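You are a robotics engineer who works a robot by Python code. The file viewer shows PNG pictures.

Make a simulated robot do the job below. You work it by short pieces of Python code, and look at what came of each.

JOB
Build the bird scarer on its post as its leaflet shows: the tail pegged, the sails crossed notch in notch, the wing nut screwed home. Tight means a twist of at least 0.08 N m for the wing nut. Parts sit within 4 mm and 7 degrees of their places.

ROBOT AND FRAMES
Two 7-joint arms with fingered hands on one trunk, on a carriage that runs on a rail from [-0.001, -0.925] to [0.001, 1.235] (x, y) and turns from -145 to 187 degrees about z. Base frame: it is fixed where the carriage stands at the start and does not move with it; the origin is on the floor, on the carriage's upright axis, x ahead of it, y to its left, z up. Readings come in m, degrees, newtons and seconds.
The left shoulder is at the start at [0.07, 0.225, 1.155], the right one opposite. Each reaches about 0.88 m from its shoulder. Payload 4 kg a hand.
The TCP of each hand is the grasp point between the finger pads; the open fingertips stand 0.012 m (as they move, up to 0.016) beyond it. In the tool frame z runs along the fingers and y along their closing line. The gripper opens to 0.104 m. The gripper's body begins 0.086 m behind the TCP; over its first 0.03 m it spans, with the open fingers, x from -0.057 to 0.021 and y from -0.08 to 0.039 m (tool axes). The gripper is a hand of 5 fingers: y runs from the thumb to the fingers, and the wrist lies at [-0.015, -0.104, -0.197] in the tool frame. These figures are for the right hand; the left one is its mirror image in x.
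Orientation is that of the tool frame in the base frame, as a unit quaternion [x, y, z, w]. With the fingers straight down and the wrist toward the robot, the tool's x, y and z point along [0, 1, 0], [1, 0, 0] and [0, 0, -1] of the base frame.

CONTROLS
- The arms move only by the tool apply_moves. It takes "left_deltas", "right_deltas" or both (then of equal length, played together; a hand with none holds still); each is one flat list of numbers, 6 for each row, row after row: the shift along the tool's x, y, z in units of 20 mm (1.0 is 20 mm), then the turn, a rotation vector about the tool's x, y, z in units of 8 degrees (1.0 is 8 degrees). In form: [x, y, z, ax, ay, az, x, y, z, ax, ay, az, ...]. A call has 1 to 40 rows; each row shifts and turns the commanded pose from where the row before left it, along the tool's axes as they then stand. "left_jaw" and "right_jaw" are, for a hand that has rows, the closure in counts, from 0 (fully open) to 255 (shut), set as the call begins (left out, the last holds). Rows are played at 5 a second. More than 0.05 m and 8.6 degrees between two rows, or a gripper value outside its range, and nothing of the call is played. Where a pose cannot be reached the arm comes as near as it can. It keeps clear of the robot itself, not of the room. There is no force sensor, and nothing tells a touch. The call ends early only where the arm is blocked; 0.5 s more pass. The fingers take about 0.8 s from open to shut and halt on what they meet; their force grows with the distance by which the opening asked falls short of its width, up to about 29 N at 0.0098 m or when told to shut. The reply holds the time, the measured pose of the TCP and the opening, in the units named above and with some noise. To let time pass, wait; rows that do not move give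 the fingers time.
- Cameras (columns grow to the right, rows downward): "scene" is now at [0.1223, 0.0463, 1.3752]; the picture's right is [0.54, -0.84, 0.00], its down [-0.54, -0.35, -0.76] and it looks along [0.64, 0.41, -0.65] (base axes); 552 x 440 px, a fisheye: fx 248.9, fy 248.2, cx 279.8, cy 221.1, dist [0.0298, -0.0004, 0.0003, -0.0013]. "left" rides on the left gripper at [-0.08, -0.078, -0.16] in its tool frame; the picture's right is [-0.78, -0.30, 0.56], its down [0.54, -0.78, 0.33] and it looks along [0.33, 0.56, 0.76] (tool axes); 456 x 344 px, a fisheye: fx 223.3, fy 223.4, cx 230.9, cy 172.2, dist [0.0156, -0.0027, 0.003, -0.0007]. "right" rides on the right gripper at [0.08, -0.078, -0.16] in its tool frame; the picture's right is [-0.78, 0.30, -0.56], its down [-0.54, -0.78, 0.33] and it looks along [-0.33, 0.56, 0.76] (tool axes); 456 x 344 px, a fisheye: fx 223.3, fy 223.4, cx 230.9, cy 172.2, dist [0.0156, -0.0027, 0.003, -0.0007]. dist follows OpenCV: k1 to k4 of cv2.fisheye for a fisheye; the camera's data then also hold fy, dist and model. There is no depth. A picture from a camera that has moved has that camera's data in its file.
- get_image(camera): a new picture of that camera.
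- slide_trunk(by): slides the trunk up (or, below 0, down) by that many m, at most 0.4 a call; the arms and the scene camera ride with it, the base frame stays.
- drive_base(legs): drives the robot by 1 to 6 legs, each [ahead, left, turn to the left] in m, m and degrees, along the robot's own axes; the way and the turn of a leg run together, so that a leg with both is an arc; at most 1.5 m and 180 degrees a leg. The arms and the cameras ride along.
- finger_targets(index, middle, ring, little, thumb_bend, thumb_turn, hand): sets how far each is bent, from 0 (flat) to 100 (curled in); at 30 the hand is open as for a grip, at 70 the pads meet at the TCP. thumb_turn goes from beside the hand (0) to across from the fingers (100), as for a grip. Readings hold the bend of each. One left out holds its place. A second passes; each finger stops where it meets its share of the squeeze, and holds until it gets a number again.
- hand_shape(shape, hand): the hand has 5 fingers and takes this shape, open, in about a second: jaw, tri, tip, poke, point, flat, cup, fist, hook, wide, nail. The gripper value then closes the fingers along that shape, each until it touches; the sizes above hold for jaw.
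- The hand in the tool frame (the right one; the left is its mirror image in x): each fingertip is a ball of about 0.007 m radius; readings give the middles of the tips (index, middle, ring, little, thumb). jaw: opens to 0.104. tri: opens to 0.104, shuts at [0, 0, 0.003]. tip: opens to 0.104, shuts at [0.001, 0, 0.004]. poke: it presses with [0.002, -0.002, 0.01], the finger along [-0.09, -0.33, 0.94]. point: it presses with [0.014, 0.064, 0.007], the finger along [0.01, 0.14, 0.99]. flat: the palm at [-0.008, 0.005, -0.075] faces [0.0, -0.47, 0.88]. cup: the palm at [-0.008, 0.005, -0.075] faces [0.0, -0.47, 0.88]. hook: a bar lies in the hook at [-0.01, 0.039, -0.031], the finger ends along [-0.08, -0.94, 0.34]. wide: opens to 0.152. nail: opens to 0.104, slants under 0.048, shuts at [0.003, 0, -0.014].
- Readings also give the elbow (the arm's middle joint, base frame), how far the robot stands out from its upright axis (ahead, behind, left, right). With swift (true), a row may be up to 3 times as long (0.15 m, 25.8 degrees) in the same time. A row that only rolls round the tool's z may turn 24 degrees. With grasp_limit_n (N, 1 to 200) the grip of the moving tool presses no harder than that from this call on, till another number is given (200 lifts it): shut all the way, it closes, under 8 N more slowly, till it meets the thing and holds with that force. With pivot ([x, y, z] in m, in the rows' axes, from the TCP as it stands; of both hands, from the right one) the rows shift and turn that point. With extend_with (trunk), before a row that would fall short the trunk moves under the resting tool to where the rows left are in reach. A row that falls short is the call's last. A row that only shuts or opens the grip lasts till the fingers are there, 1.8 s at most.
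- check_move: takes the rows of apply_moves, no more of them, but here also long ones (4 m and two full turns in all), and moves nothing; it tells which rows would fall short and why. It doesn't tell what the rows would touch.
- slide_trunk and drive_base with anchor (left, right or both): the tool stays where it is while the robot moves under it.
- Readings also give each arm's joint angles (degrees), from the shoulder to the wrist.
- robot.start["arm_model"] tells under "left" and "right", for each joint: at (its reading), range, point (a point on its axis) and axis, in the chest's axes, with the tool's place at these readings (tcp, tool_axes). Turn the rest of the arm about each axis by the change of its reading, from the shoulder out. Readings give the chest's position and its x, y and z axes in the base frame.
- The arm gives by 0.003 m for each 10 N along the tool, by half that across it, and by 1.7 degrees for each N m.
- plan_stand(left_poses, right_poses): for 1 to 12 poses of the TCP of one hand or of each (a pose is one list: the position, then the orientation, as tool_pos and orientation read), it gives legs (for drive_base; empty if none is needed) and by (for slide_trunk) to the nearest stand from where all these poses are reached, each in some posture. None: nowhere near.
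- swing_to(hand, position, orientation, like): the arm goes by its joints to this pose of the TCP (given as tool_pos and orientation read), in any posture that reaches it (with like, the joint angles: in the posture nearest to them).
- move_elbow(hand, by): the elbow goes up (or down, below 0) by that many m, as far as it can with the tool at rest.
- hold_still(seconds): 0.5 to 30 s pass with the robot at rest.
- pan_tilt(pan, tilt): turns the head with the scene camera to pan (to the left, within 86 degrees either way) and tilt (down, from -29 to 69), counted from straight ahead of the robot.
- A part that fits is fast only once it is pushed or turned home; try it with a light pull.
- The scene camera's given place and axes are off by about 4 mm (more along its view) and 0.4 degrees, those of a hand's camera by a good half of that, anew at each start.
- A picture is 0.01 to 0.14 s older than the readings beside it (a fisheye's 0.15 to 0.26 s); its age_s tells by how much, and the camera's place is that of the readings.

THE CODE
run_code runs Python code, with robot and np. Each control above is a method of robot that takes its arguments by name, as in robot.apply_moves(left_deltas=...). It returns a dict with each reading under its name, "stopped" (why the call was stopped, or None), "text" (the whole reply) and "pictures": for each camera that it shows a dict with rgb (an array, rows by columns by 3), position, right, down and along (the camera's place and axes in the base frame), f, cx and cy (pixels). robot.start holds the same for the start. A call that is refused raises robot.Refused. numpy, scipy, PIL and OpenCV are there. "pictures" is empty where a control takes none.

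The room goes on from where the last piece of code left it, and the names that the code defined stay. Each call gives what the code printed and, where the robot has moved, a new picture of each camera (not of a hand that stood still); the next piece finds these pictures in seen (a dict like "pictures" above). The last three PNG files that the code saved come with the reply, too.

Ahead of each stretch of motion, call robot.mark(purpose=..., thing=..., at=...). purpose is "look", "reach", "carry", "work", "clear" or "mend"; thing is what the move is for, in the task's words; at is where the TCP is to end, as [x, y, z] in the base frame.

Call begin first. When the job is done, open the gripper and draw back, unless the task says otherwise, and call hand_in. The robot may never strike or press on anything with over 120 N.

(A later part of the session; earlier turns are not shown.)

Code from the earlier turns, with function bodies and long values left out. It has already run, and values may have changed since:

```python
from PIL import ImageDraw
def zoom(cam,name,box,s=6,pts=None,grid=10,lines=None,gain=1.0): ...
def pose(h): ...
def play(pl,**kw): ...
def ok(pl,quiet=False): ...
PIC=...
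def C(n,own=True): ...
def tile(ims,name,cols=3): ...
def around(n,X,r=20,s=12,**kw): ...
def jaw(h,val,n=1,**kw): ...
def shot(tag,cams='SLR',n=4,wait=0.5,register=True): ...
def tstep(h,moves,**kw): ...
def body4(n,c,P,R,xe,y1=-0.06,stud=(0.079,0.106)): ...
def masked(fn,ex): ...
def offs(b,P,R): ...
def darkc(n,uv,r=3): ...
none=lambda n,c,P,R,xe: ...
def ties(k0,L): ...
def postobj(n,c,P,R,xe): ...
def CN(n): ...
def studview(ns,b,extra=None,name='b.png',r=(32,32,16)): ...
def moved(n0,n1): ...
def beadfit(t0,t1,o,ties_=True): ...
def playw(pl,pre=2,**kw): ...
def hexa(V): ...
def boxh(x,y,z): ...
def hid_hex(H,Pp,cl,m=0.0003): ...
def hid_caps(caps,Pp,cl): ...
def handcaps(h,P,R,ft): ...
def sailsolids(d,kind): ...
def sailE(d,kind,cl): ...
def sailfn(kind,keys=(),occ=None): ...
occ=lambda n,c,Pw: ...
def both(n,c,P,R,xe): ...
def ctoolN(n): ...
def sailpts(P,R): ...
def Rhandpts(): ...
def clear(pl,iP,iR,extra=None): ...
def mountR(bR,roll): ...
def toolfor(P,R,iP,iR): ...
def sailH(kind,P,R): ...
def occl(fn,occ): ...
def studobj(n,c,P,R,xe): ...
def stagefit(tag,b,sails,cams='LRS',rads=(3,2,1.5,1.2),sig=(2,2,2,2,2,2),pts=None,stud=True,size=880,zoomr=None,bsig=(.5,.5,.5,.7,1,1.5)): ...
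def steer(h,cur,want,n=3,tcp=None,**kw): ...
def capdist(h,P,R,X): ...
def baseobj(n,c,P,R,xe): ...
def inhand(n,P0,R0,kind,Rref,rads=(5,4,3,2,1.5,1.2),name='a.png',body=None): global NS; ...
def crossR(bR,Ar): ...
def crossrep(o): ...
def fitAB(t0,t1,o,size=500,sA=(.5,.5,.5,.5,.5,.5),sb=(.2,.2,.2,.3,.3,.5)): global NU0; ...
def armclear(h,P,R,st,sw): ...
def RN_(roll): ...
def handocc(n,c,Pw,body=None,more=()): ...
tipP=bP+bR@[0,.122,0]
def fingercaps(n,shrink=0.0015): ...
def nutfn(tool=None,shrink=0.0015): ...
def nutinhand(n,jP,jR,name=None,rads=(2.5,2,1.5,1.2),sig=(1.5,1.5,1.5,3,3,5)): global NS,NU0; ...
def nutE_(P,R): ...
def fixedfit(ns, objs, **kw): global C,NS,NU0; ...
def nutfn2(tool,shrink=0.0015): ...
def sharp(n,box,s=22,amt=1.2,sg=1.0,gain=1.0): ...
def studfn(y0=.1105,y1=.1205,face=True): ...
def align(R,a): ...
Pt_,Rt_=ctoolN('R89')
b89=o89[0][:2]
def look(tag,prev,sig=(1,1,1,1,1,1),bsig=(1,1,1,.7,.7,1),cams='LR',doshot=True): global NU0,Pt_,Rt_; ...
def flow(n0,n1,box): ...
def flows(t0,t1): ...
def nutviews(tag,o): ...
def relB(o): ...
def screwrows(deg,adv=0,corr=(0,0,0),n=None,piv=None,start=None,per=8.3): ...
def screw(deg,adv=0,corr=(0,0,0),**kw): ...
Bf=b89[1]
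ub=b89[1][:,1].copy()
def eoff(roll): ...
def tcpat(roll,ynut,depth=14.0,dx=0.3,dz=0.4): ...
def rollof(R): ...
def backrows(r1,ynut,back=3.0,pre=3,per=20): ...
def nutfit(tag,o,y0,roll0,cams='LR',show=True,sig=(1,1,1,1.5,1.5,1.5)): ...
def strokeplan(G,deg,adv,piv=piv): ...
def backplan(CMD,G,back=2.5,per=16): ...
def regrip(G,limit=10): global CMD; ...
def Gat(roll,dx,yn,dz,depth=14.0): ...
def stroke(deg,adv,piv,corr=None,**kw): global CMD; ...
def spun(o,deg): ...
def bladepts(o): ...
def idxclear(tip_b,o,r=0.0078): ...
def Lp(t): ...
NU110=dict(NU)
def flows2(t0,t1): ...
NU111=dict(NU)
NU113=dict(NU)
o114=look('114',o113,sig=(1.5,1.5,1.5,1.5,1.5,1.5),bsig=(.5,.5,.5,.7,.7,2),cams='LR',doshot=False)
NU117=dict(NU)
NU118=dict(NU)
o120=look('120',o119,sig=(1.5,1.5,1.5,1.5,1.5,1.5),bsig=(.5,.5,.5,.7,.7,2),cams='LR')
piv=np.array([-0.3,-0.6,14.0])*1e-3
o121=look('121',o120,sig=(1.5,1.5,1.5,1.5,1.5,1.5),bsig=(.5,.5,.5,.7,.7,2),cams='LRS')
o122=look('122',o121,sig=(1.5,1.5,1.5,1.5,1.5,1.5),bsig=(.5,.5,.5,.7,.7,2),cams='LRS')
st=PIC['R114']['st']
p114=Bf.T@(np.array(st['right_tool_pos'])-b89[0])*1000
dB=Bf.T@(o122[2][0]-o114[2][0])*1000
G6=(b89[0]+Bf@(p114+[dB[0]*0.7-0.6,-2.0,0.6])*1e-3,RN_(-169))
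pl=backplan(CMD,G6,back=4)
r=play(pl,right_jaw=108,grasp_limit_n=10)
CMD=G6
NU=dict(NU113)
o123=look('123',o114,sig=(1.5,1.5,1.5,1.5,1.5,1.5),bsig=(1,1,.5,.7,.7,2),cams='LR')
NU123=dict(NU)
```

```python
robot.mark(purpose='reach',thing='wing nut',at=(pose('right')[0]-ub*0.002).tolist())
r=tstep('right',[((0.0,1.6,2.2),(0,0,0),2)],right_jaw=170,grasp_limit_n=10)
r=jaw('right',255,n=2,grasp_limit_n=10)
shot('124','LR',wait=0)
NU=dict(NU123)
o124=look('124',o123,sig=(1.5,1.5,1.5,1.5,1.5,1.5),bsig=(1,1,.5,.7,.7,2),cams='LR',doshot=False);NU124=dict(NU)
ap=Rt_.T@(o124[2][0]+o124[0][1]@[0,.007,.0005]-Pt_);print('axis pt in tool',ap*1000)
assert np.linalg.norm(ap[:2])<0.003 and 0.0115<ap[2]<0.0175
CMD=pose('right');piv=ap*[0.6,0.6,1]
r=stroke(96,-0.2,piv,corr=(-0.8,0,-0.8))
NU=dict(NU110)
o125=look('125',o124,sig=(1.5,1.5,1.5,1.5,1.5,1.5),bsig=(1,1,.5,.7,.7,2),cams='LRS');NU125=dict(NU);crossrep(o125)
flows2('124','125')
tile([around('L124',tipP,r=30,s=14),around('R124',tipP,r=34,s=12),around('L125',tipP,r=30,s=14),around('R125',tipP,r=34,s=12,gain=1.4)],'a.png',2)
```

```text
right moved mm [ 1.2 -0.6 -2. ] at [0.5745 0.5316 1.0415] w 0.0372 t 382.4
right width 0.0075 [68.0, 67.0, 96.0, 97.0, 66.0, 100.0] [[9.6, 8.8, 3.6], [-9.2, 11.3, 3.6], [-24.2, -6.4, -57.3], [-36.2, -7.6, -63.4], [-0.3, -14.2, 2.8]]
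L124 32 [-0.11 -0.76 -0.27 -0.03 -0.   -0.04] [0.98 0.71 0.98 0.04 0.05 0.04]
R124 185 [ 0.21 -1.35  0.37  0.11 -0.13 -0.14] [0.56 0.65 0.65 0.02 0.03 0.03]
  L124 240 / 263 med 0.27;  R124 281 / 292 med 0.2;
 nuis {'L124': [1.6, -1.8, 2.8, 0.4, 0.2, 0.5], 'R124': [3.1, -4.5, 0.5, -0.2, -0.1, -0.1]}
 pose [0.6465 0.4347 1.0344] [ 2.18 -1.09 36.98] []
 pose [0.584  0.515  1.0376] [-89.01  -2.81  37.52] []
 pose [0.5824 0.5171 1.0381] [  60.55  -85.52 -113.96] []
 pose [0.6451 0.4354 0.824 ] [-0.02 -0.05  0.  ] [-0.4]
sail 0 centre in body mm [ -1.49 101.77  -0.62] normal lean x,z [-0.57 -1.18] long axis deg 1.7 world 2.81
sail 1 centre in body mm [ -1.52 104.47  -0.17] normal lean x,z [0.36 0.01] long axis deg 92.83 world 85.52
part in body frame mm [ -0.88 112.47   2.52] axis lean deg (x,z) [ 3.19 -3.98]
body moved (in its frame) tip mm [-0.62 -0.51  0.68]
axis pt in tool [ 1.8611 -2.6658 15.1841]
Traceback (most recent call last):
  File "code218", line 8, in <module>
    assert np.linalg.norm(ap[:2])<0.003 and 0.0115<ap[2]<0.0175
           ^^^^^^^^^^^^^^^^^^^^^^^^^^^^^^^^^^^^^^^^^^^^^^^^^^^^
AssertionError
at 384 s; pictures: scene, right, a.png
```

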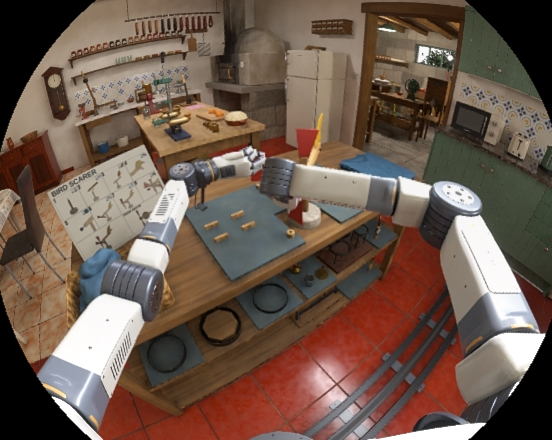

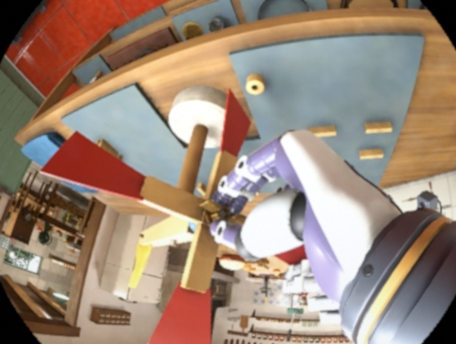

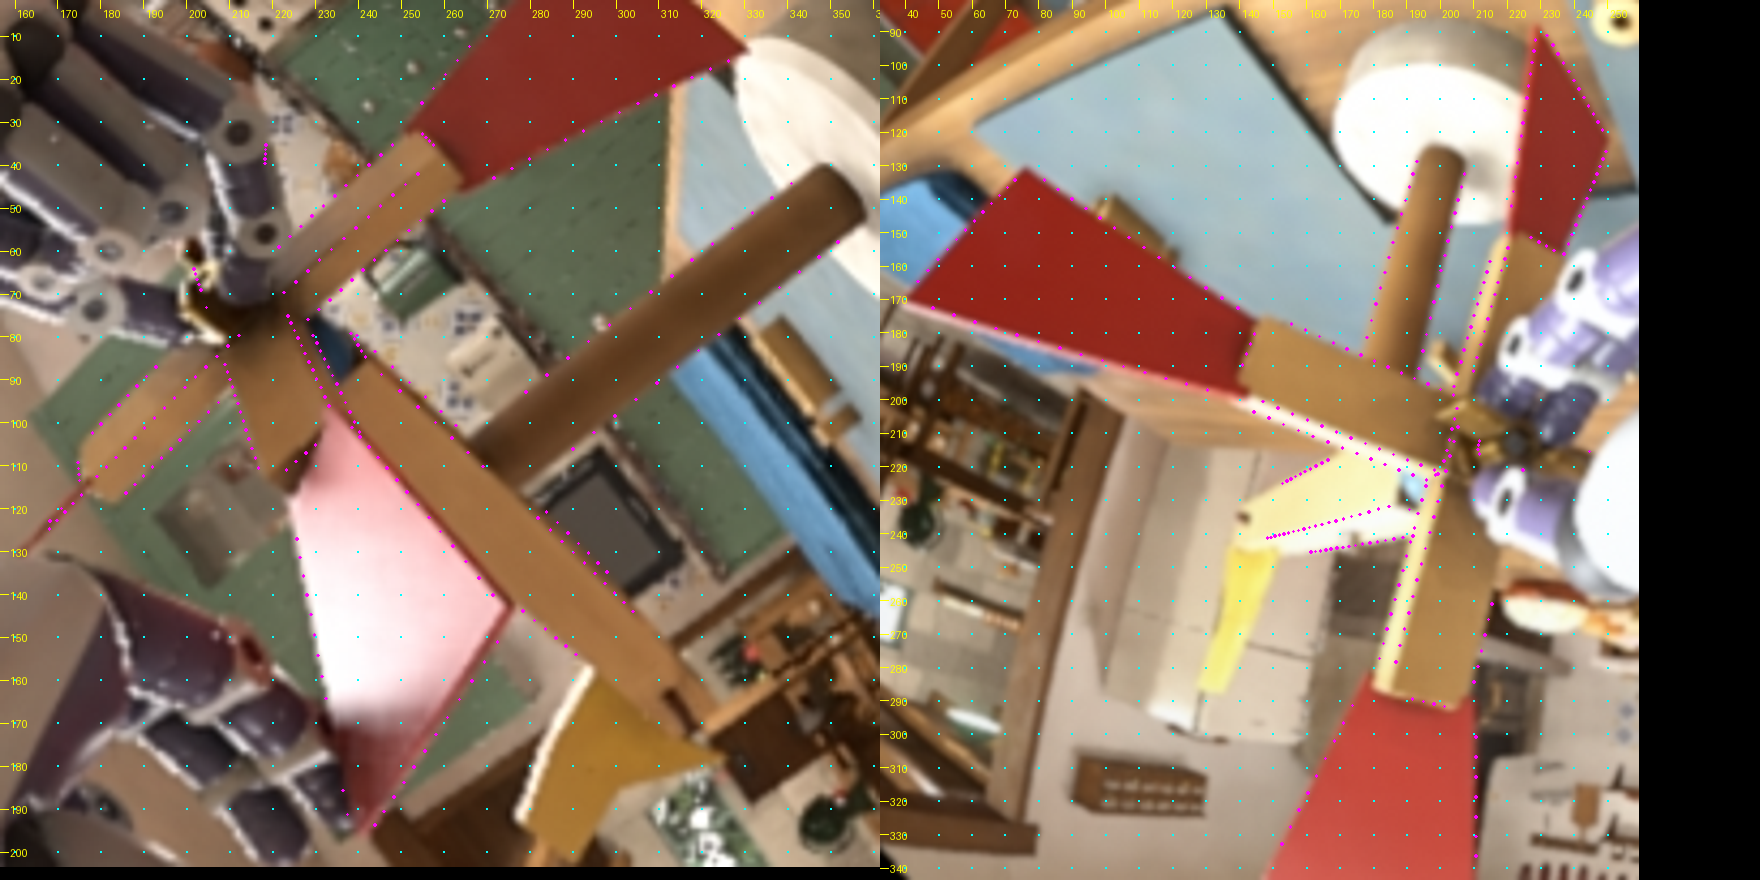

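```python
CMD=pose('right');piv=np.array([1.2,-1.8,15.2])*1e-3
r=stroke(96,0.0,piv,corr=(-0.4,0,-0.8))
NU=dict(NU110)
o125=look('125',o124,sig=(1.5,1.5,1.5,1.5,1.5,1.5),bsig=(1,1,.5,.7,.7,2),cams='LRS');NU125=dict(NU);crossrep(o125)
flows2('124','125')
tile([around('L124',tipP,r=30,s=14),around('R124',tipP,r=34,s=12),around('L125',tipP,r=30,s=14),around('R125',tipP,r=34,s=12,gain=1.4)],'a.png',2)
```

```text
right at [0.5744 0.5318 1.0425] err mm [ 0.2 -0.3  0.7] deg [ 0.  -0.2  0. ] w 0.0073 q [ 49.  33. -56.  98. -32. -41.   7.]
None 387.1 [[8.4, 9.2, 4.9], [-10.0, 6.2, 2.6], [0.2, -13.6, 2.9]]
L125 18 [-0.1  -0.67 -0.24 -0.03 -0.03  0.05] [0.99 0.78 0.99 0.04 0.06 0.05]
R125 200 [ 0.1   0.11  0.81  0.06  0.   -0.13] [0.86 0.81 0.75 0.02 0.02 0.04]
S125 1041 [-1.25  1.15 -0.56  0.09  0.02 -0.05] [0.49 0.19 0.34 0.01 0.02 0.01]
  L125 270 / 294 med 0.21;  R125 234 / 254 med 0.19;  S125 216 / 223 med 0.19;
 nuis {'L125': [1.3, -4.3, 3.6, 0.4, -0.1, 0.3], 'R125': [2.7, -6.2, 0.5, -0.0, -0.0, 0.0], 'S125': [1.8, -0.8, -0.6, -0.0, -0.0, 0.0]}
 pose [0.6463 0.4342 1.0344] [ 2.06 -1.41 36.38] []
 pose [0.5844 0.5164 1.0377] [-87.82  -2.59  36.52] []
 pose [0.5841 0.5168 1.0376] [  64.35  -85.57 -116.61] []
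 pose [0.6462 0.4342 0.824 ] [0.06 0.03 0.  ] [-0.3]
sail 0 centre in body mm [ -0.97 102.9   -0.35] normal lean x,z [-0.18  0.12] long axis deg 1.18 world 2.59
sail 1 centre in body mm [ -0.97 103.49  -0.53] normal lean x,z [-1.38 -0.11] long axis deg 92.54 world 85.57
part in body frame mm [ -2.93 112.21   0.48] axis lean deg (x,z) [4.01 2.03]
body moved (in its frame) tip mm [ 0.76 -0.29 -0.22]
B in A frame mm [-0.01  0.18  0.6 ] cross angle -91.36 lean [-1.2  0.2]
[('lower blade', array([0.26, 1.52], dtype=float32)), ('far blade', array([2.88, 1.06], dtype=float32)), ('post', array([0.31, 0.24], dtype=float32)), ('bg2', array([ 0.11, -0.05], dtype=float32))]
at 388 s; pictures: scene, right, a.png
```

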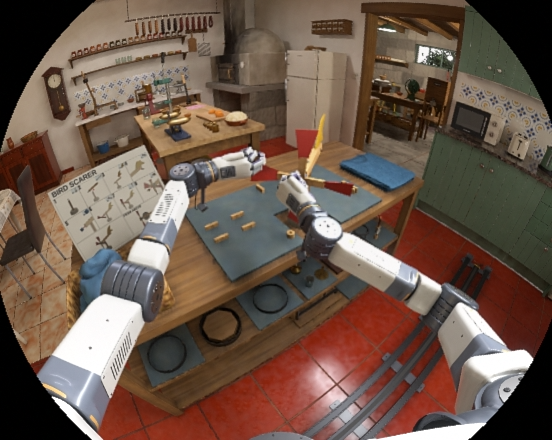

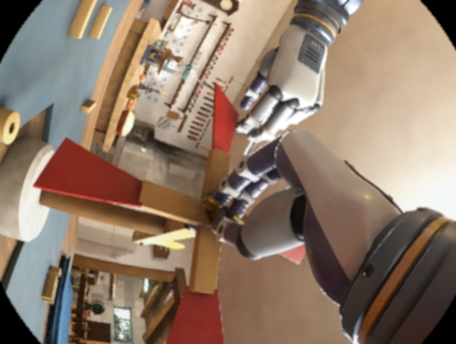

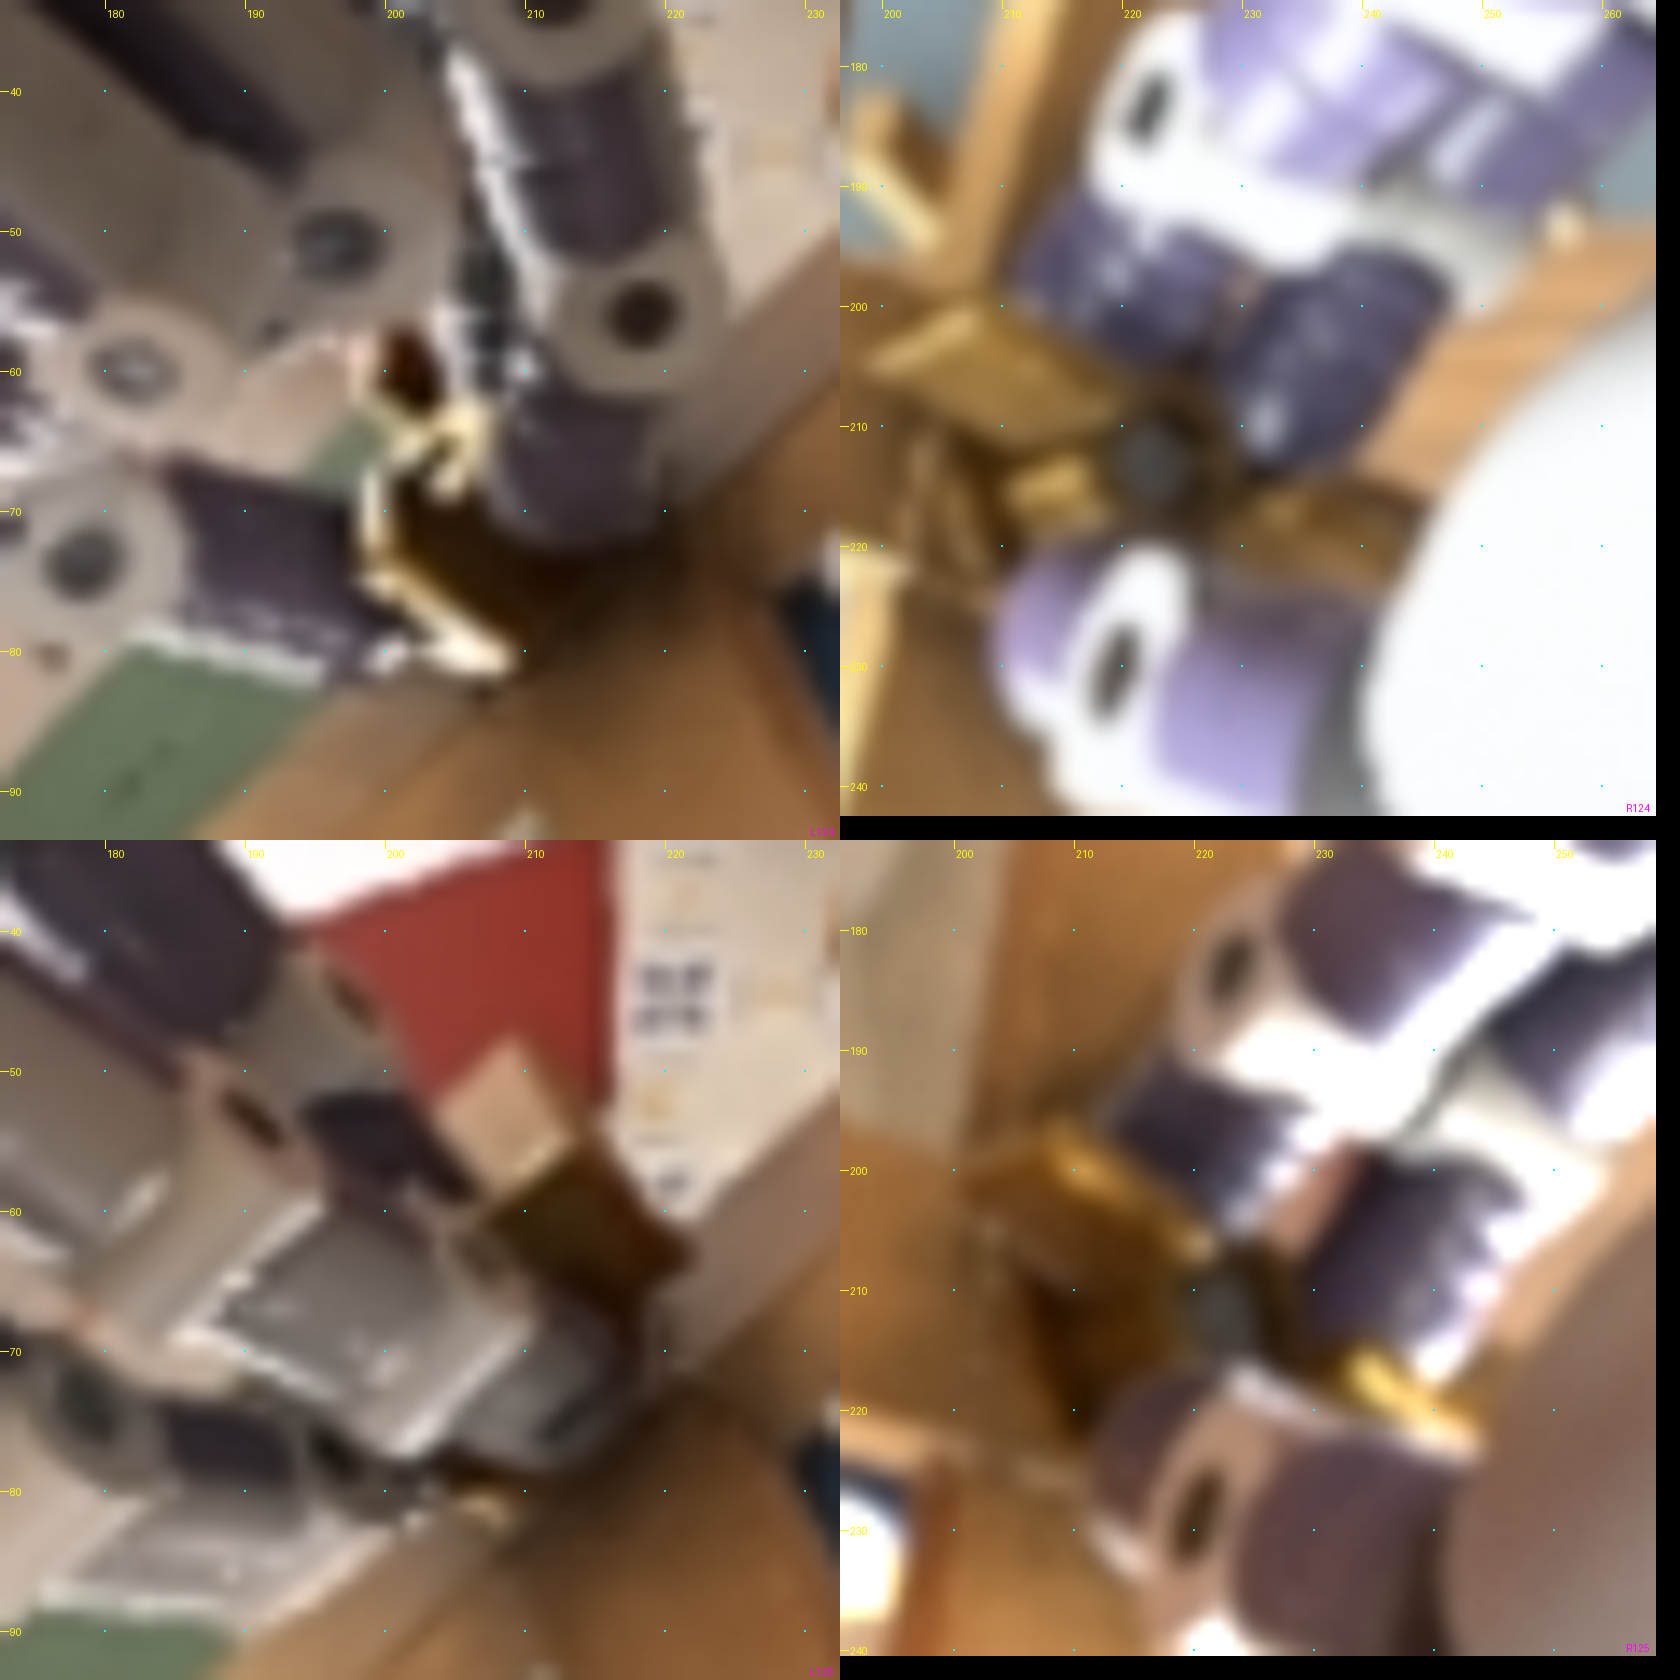

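```python
piv=np.array([0.9,-1.6,15.5])*1e-3
r=stroke(88,0.1,piv,corr=(-0.2,0,-1.8))
NU=dict(NU117)
o126=look('126',o125,sig=(1.5,1.5,1.5,1.5,1.5,1.5),bsig=(1,1,.5,.7,.7,2),cams='LRS');NU126=dict(NU);crossrep(o126)
flows2('125','126')
tile([around('L126',tipP,r=30,s=14),around('R126',tipP,r=34,s=12,gain=1.6)],'a.png',2)
```

```text
right at [0.5732 0.5307 1.0413] err mm [1.1 0.2 1.3] deg [-0.1 -0.1  0.2] w 0.0061 q [ 39.   3. -38.  71. -97. -70. 109.]
None 390.5 [[9.1, 8.9, 4.7], [-9.6, 5.7, 2.1], [1.5, -12.3, 2.0]]
L126 40 [ 0.04 -0.4  -0.06 -0.04 -0.02 -0.02] [0.98 0.75 0.99 0.04 0.05 0.04]
R126 38 [-0.02  0.4  -0.06 -0.02 -0.02 -0.09] [0.99 0.97 0.99 0.05 0.04 0.04]
S126 1067 [-1.42  0.92 -0.25  0.09  0.02 -0.08] [0.47 0.19 0.33 0.01 0.02 0.01]
  L126 266 / 281 med 0.29;  R126 233 / 253 med 0.21;  S126 233 / 237 med 0.19;
 nuis {'L126': [1.1, -4.3, 4.9, 0.5, -0.3, 0.2], 'R126': [2.5, -2.4, -0.3, -0.0, 0.1, -0.1], 'S126': [2.0, -0.5, -0.7, -0.0, -0.0, 0.0]}
 pose [0.6461 0.433  1.0344] [ 2.03 -0.86 35.96] []
 pose [0.5847 0.5151 1.0374] [-88.18  -2.49  35.98] []
 pose [0.5849 0.5167 1.0372] [  59.25  -85.06 -112.23] []
 pose [0.6465 0.4356 0.824 ] [-0.01  0.03 -0.  ] [-0.2]
sail 0 centre in body mm [ -1.47 102.58  -0.62] normal lean x,z [-0.07 -0.22] long axis deg 1.62 world 2.49
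sail 1 centre in body mm [ -0.38 103.82  -0.88] normal lean x,z [-1.11  0.51] long axis deg 93.33 world 85.06
part in body frame mm [ -1.35 110.66  -2.83] axis lean deg (x,z) [-2.35  2.94]
body moved (in its frame) tip mm [ 0.11 -0.92 -0.  ]
B in A frame mm [1.08 0.29 1.24] cross angle -91.71 lean [-1.02 -0.75]
[('lower blade', array([-0.3 , -0.28], dtype=float32)), ('far blade', array([0.07, 0.92], dtype=float32)), ('post', array([-0.24, -0.07], dtype=float32)), ('bg2', array([-0.11,  0.04], dtype=float32))]
at 391 s; pictures: scene, right, a.png
```

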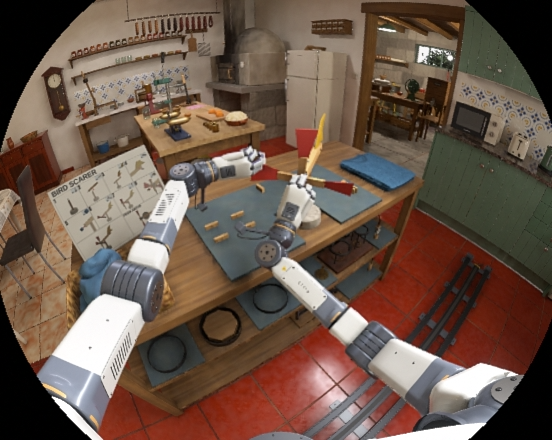

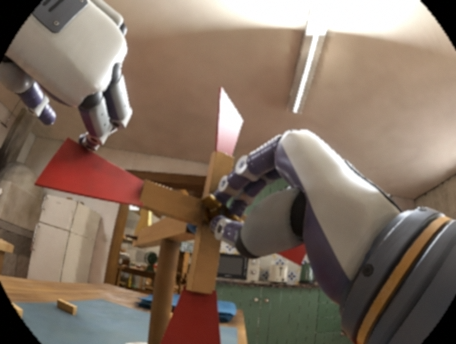

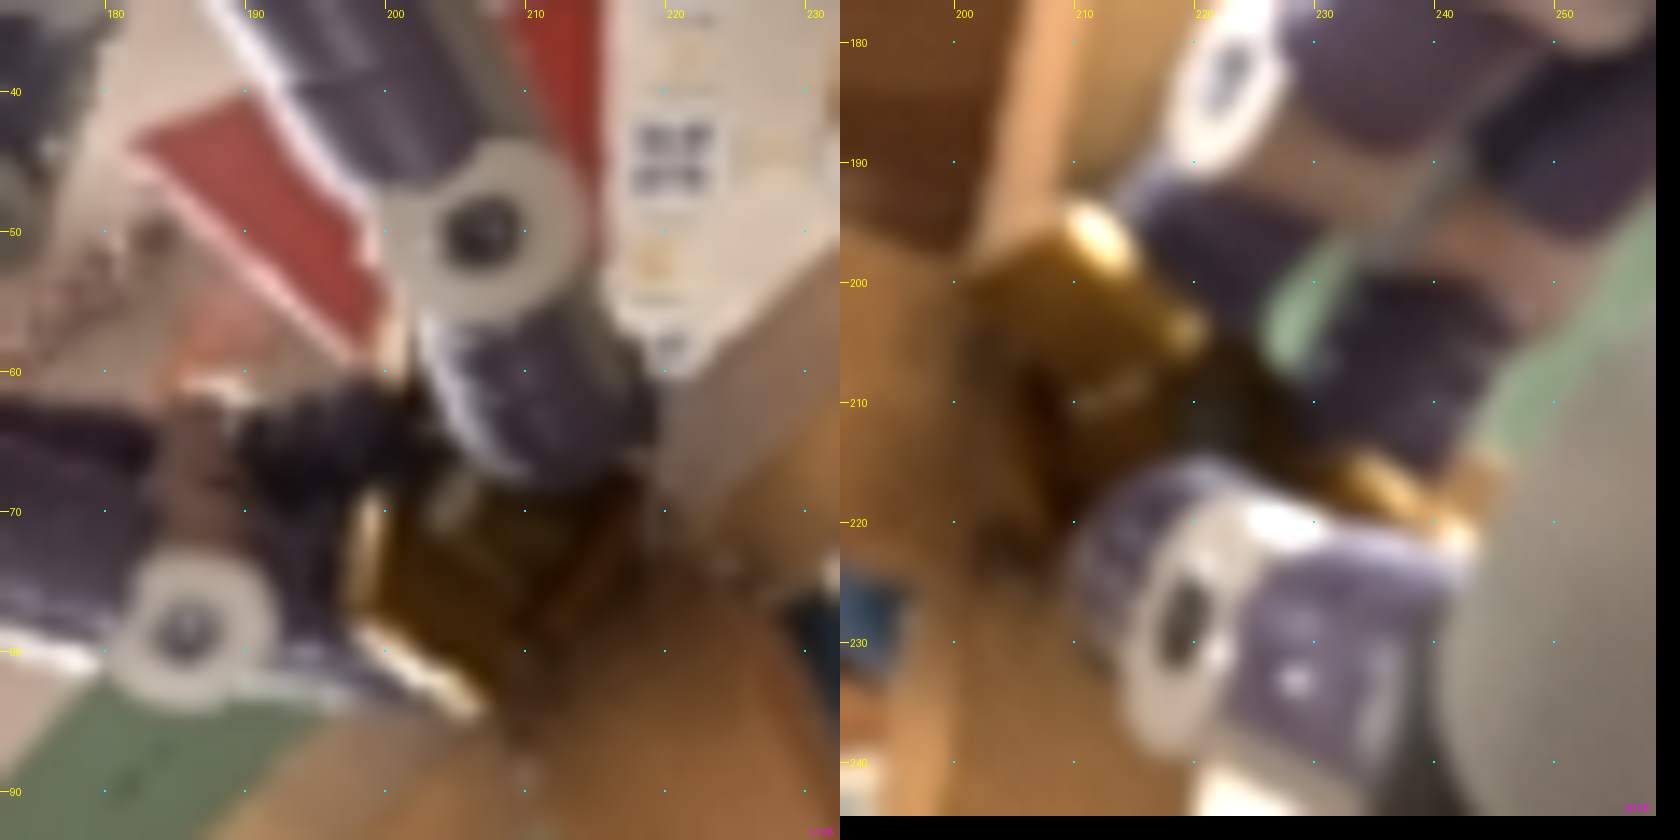

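```python
st=PIC['R124']['st'];p124=Bf.T@(np.array(st['right_tool_pos'])-b89[0])*1000;dB=Bf.T@(o126[2][0]-o124[2][0])*1000;print(p124,dB)
G7=(b89[0]+Bf@(p124+[dB[0]*0.7-0.9,-0.5,-0.3])*1e-3,RN_(-155))
CMD=((CMD[0]+pose('right')[0])/2,CMD[1])
pl=backplan(CMD,G7,back=4);assert ok(pl,True)
robot.mark(purpose='reach',thing='wing nut',at=G7[0].tolist())
r=play(pl,right_jaw=108,grasp_limit_n=10);CMD=G7;print(r['stopped'])
NU=dict(NU118)
o127=look('127',o124,sig=(1.5,1.5,1.5,1.5,1.5,1.5),bsig=(1,1,.5,.7,.7,2),cams='LR');NU127=dict(NU);crossrep(o127)
print('axis pt in tool',Rt_.T@(o127[2][0]+o127[0][1]@[0,.0067,.0005]-Pt_)*1000)
flows2('118','127');print('base',flow('L118','L127',(322,15,385,75)))
def Z_(n,box,s,g=1.3): 
    im=zoom(C(n),None,box,s,gain=g);ImageDraw.Draw(im).text((im.width-34,im.height-14),n,fill=(255,0,255));return im
tile([Z_('L127',(188,48,232,92),20),Z_('R127',(196,190,248,236),17),Z_('L118',(188,48,232,92),20),Z_('R118',(196,190,248,236),17)],'a.png',2)
```

```text
[ -0.4731 119.991    2.4849] [ 1.7144 -1.8072 -0.9049]
right at [0.5756 0.5314 1.0398] err mm [ 0.6 -0.8  0.6] deg [-0.3  0.  -0.2] w 0.06 q [ 85.  28. -85.  90.  32. -76. -73.]
None
L127 21 [-0.07  0.65  0.11 -0.06 -0.   -0.  ] [0.99 0.8  0.99 0.04 0.06 0.05]
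R127 217 [ 0.15 -2.79  0.42  0.1  -0.01 -0.15] [0.43 0.34 0.29 0.03 0.03 0.02]
  L127 253 / 277 med 0.23;  R127 271 / 298 med 0.21;
 nuis {'L127': [3.5, -4.6, 3.2, 0.1, 0.0, 0.2], 'R127': [5.9, -5.7, -2.6, -0.1, -0.1, -0.1]}
 pose [0.6465 0.4339 1.0344] [ 2.09 -0.93 36.61] []
 pose [0.5838 0.5155 1.0376] [-88.22  -2.92  36.3 ] []
 pose [0.5841 0.518  1.0374] [  58.75  -85.23 -113.33] []
 pose [0.6459 0.4347 0.824 ] [ 0.03 -0.03 -0.  ] [-0.2]
sail 0 centre in body mm [ -1.64 102.96  -0.53] normal lean x,z [ 0.25 -0.32] long axis deg 2.0 world 2.92
sail 1 centre in body mm [  0.15 104.76  -0.77] normal lean x,z [1.15 0.36] long axis deg 93.2 world 85.23
part in body frame mm [ -3.32 115.18   3.56] axis lean deg (x,z) [ 4.36 -3.4 ]
body moved (in its frame) tip mm [ 0.3  -0.67 -0.16]
B in A frame mm [1.78 0.29 1.81] cross angle -91.2 lean [ 0.92 -0.65]
axis pt in tool [-0.8018  0.2295 17.8152]
[('lower blade', array([0.15, 3.15], dtype=float32)), ('far blade', array([1.95, 1.29], dtype=float32)), ('post', array([0.81, 1.1 ], dtype=float32)), ('bg2', array([0.01, 0.  ], dtype=float32))]
base [0.58 1.62]
at 396 s; pictures: scene, right, a.png
```

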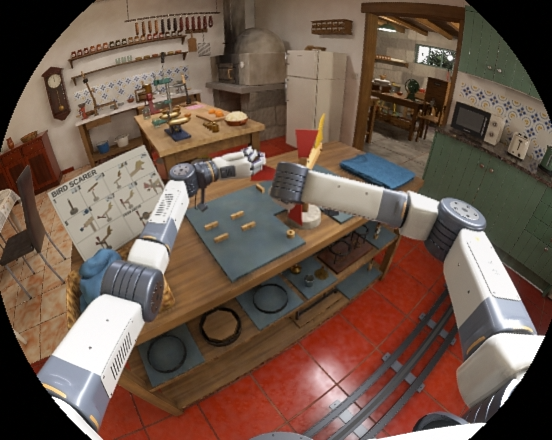

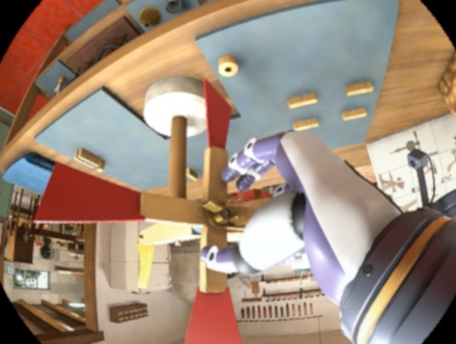

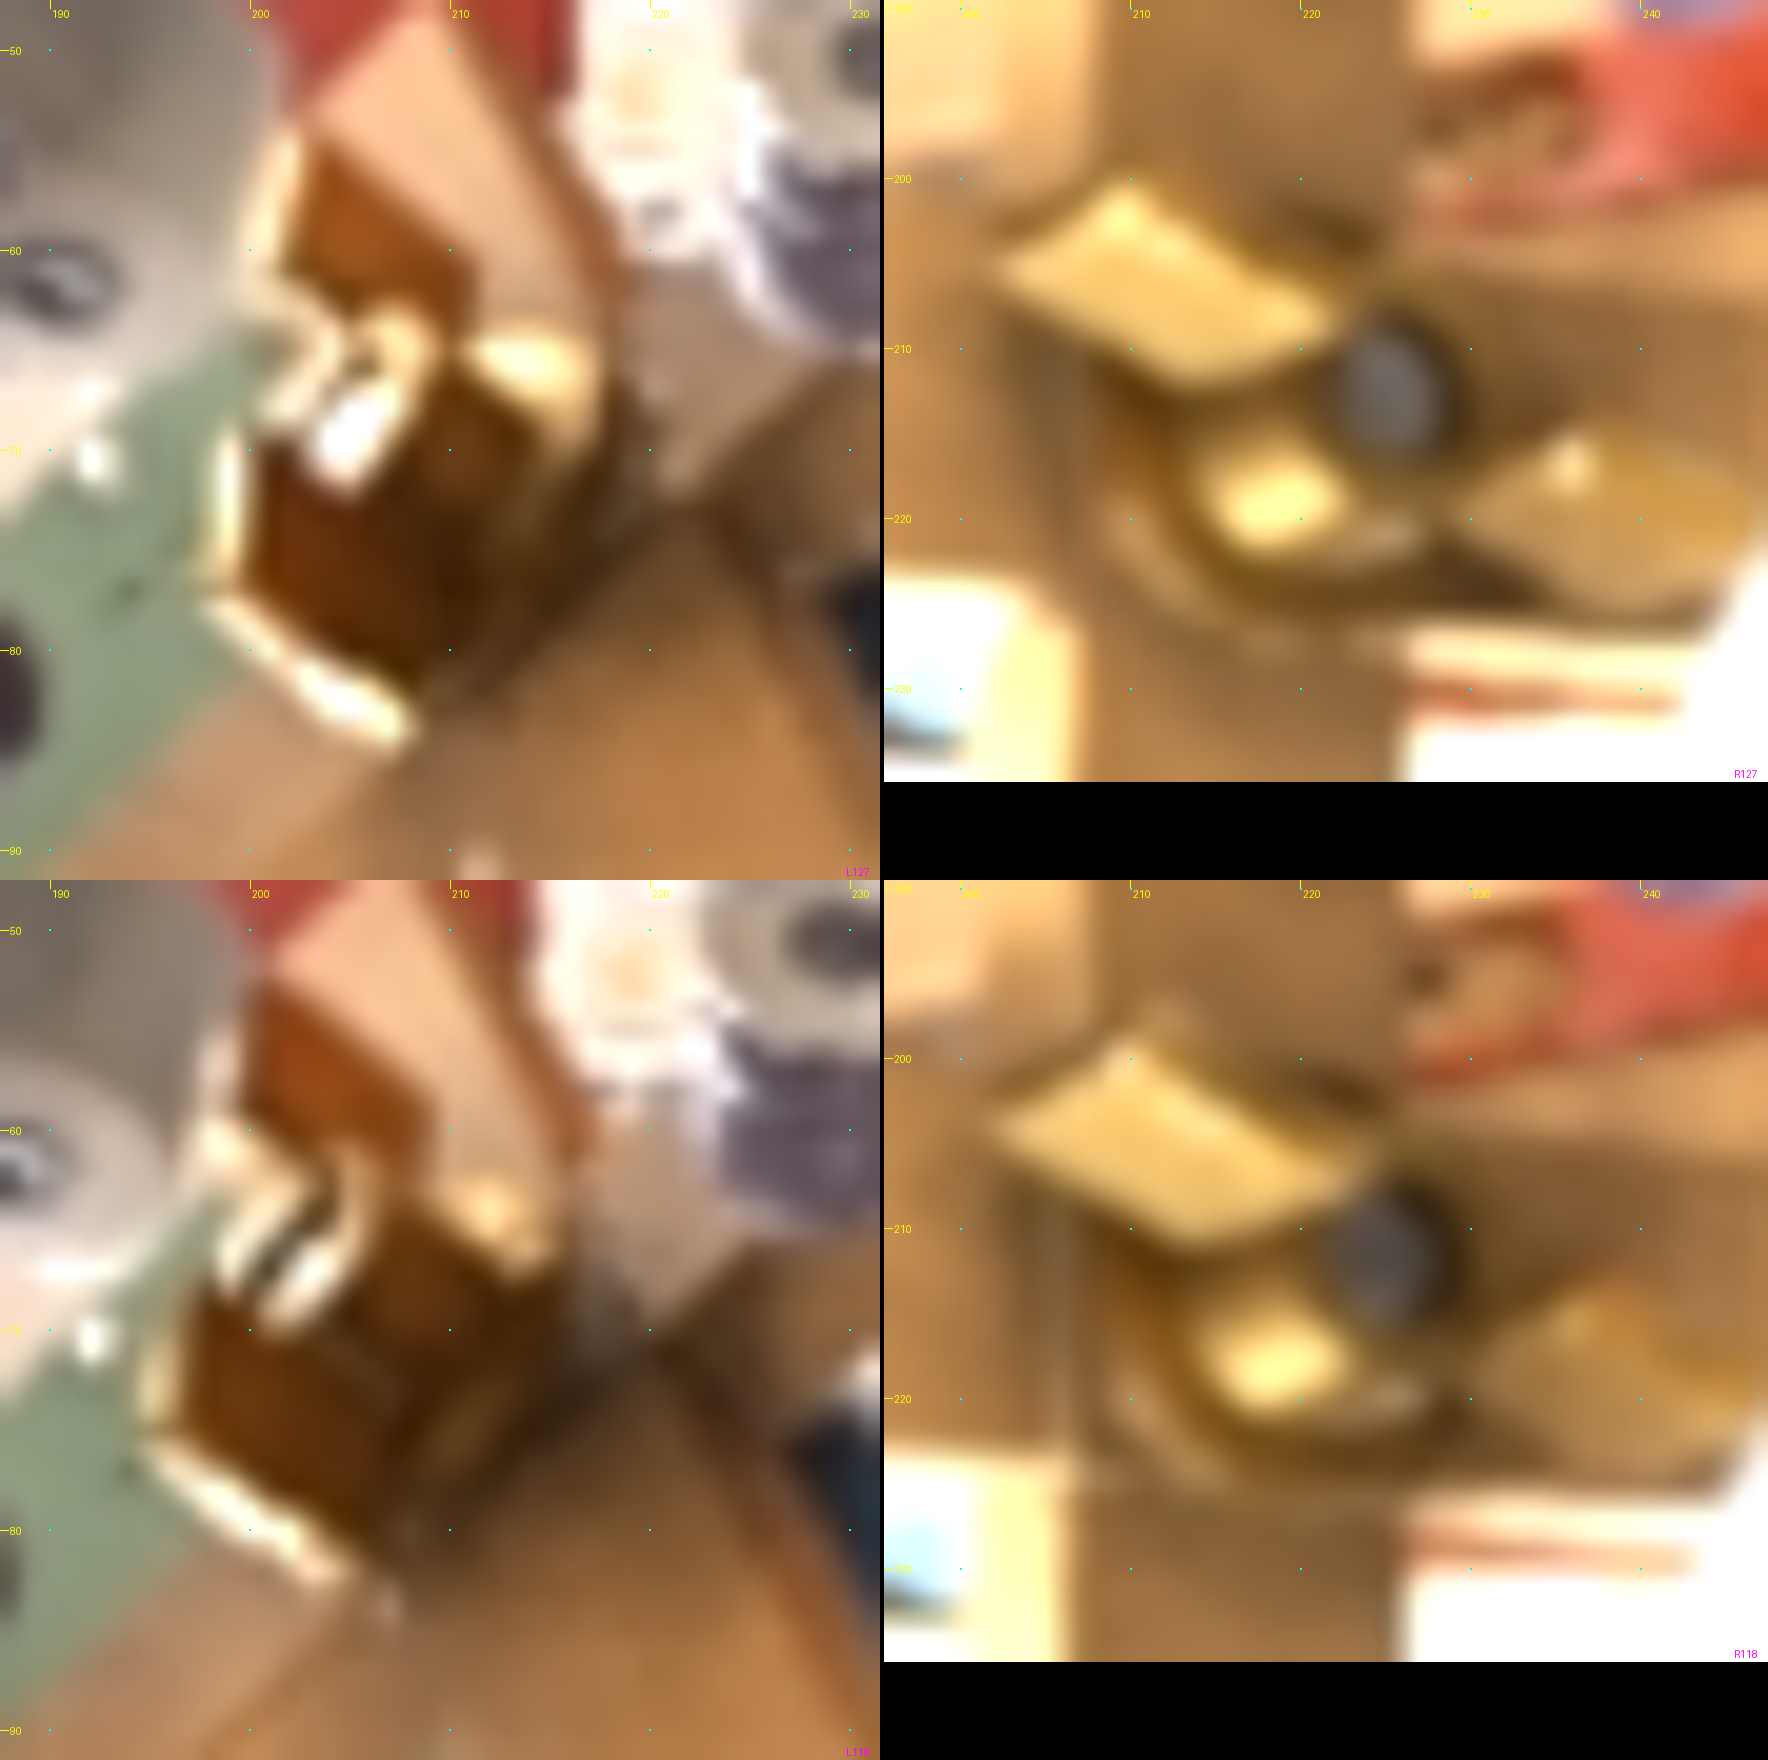

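```python
robot.mark(purpose='reach',thing='wing nut',at=(pose('right')[0]-ub*0.003).tolist())
r=tstep('right',[((-0.6,0.6,3.2),(0,0,0),2)],right_jaw=170,grasp_limit_n=9)
r=jaw('right',255,n=2,grasp_limit_n=9)
shot('128','LR',wait=0)
NU=dict(NU127)
o128=look('128',o127,sig=(1.5,1.5,1.5,1.5,1.5,1.5),bsig=(1,1,.5,.7,.7,2),cams='LR',doshot=False);NU128=dict(NU)
ap=Rt_.T@(o128[2][0]+o128[0][1]@[0,.007,.0005]-Pt_);print('axis pt in tool',ap*1000);flows2('127','128')
assert np.linalg.norm(ap[:2])<0.004 and 0.0110<ap[2]<0.0175
CMD=pose('right');piv=ap*[0.6,0.6,1]
r=stroke(96,0.0,piv,corr=(-0.4,0,-1.0))
NU=dict(NU110)
o129=look('129',o128,sig=(1.5,1.5,1.5,1.5,1.5,1.5),bsig=(1,1,.5,.7,.7,2),cams='LRS');NU129=dict(NU);crossrep(o129)
flows2('128','129')
tile([around('L128',tipP,r=30,s=14),around('R128',tipP,r=34,s=12),around('L129',tipP,r=30,s=14),around('R129',tipP,r=34,s=12,gain=1.4)],'a.png',2)
```

```text
right moved mm [ 2.4 -2.6 -0.5] at [0.5779 0.5288 1.0392] w 0.0387 t 397.1
right width 0.0104 [69.0, 67.0, 99.0, 100.0, 65.0, 100.0] [[8.9, 9.8, 3.4], [-9.3, 10.7, 3.8], [-25.3, -5.9, -60.7], [-36.1, -6.6, -67.1], [-0.3, -13.3, 3.1]]
L128 32 [ 0.04 -0.94 -0.22 -0.02  0.    0.  ] [0.97 0.71 0.91 0.04 0.05 0.04]
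R128 262 [ 0.29 -3.95  1.35  0.   -0.12 -0.13] [0.34 0.3  0.25 0.02 0.02 0.02]
  L128 225 / 250 med 0.25;  R128 279 / 293 med 0.25;
 nuis {'L128': [1.2, -3.3, 2.0, 0.2, 0.0, 0.5], 'R128': [3.2, -3.7, -2.2, -0.1, -0.2, -0.1]}
 pose [0.6467 0.4338 1.0343] [ 2.03 -1.55 36.58] []
 pose [0.5849 0.515  1.0376] [-89.55  -3.06  36.76] []
 pose [0.5834 0.517  1.0378] [  60.6   -85.42 -115.03] []
 pose [0.6455 0.4353 0.824 ] [-0.   -0.07  0.  ] [-0.4]
sail 0 centre in body mm [ -1.1  102.06  -0.21] normal lean x,z [-0.19 -1.58] long axis deg 1.5 world 3.06
sail 1 centre in body mm [ -1.15 104.58  -0.14] normal lean x,z [1.   0.19] long axis deg 92.48 world 85.42
part in body frame mm [ -0.65 110.66   2.89] axis lean deg (x,z) [ 4.28 -3.41]
body moved (in its frame) tip mm [ 0.12 -0.21 -0.25]
axis pt in tool [ 2.3503 -2.603  13.258 ]
[('lower blade', array([ 0.17, -0.15], dtype=float32)), ('far blade', array([-0.83, -1.68], dtype=float32)), ('post', array([0.21, 0.16], dtype=float32)), ('bg2', array([ 0.07, -0.09], dtype=float32))]
right at [0.5766 0.5291 1.0408] err mm [ 0.8 -0.3 -0.8] deg [ 0.1 -0.2  0.3] w 0.009 q [ 39.  25. -43.  95. -49. -35.  20.]
None 401.9 [[8.5, 8.4, 3.7], [-8.7, 9.9, 4.1], [0.0, -12.4, 2.2]]
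L129 51 [ 0.35 -0.73  0.1  -0.01 -0.   -0.03] [0.9  0.64 0.98 0.04 0.05 0.04]
R129 105 [-0.15  0.07  0.51 -0.   -0.02 -0.05] [0.9  0.85 0.89 0.03 0.03 0.05]
S129 1025 [-1.93  1.04 -0.15  0.1   0.04 -0.07] [0.42 0.16 0.34 0.01 0.02 0.01]
  L129 153 / 283 med 0.28;  R129 230 / 245 med 0.16;  S129 221 / 225 med 0.16;
 nuis {'L129': [-4.1, 1.6, 0.4, -0.1, 0.3, 0.0], 'R129': [2.4, -4.0, 0.5, 0.0, -0.0, -0.1], 'S129': [1.3, 0.3, -0.8, 0.0, -0.0, 0.0]}
 pose [0.6462 0.4336 1.0344] [ 1.27 -1.64 35.85] []
 pose [0.5865 0.5146 1.0361] [-90.28  -3.74  35.7 ] []
 pose [0.5847 0.5159 1.0362] [  89.98  -84.89 -142.69] []
 pose [0.6456 0.4356 0.824 ] [-0.02  0.03 -0.  ] [0.]
sail 0 centre in body mm [ -0.85 100.65  -0.58] normal lean x,z [ 0.17 -1.56] long axis deg 2.11 world 3.74
sail 1 centre in body mm [ -1.55 102.75  -0.53] normal lean x,z [-1.43 -1.23] long axis deg 93.47 world 84.89
part in body frame mm [ -3.62 108.09   1.47] axis lean deg (x,z) [2.74 4.04]
body moved (in its frame) tip mm [ 1.01  0.15 -1.46]
B in A frame mm [-0.7  -0.13  2.09] cross angle -91.36 lean [-1.59 -0.39]
[('lower blade', array([0.2 , 5.01], dtype=float32)), ('far blade', array([2.47, 3.73], dtype=float32)), ('post', array([0.26, 0.4 ], dtype=float32)), ('bg2', array([-0.02, -0.06], dtype=float32))]
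at 403 s; pictures: scene, right, a.png
```

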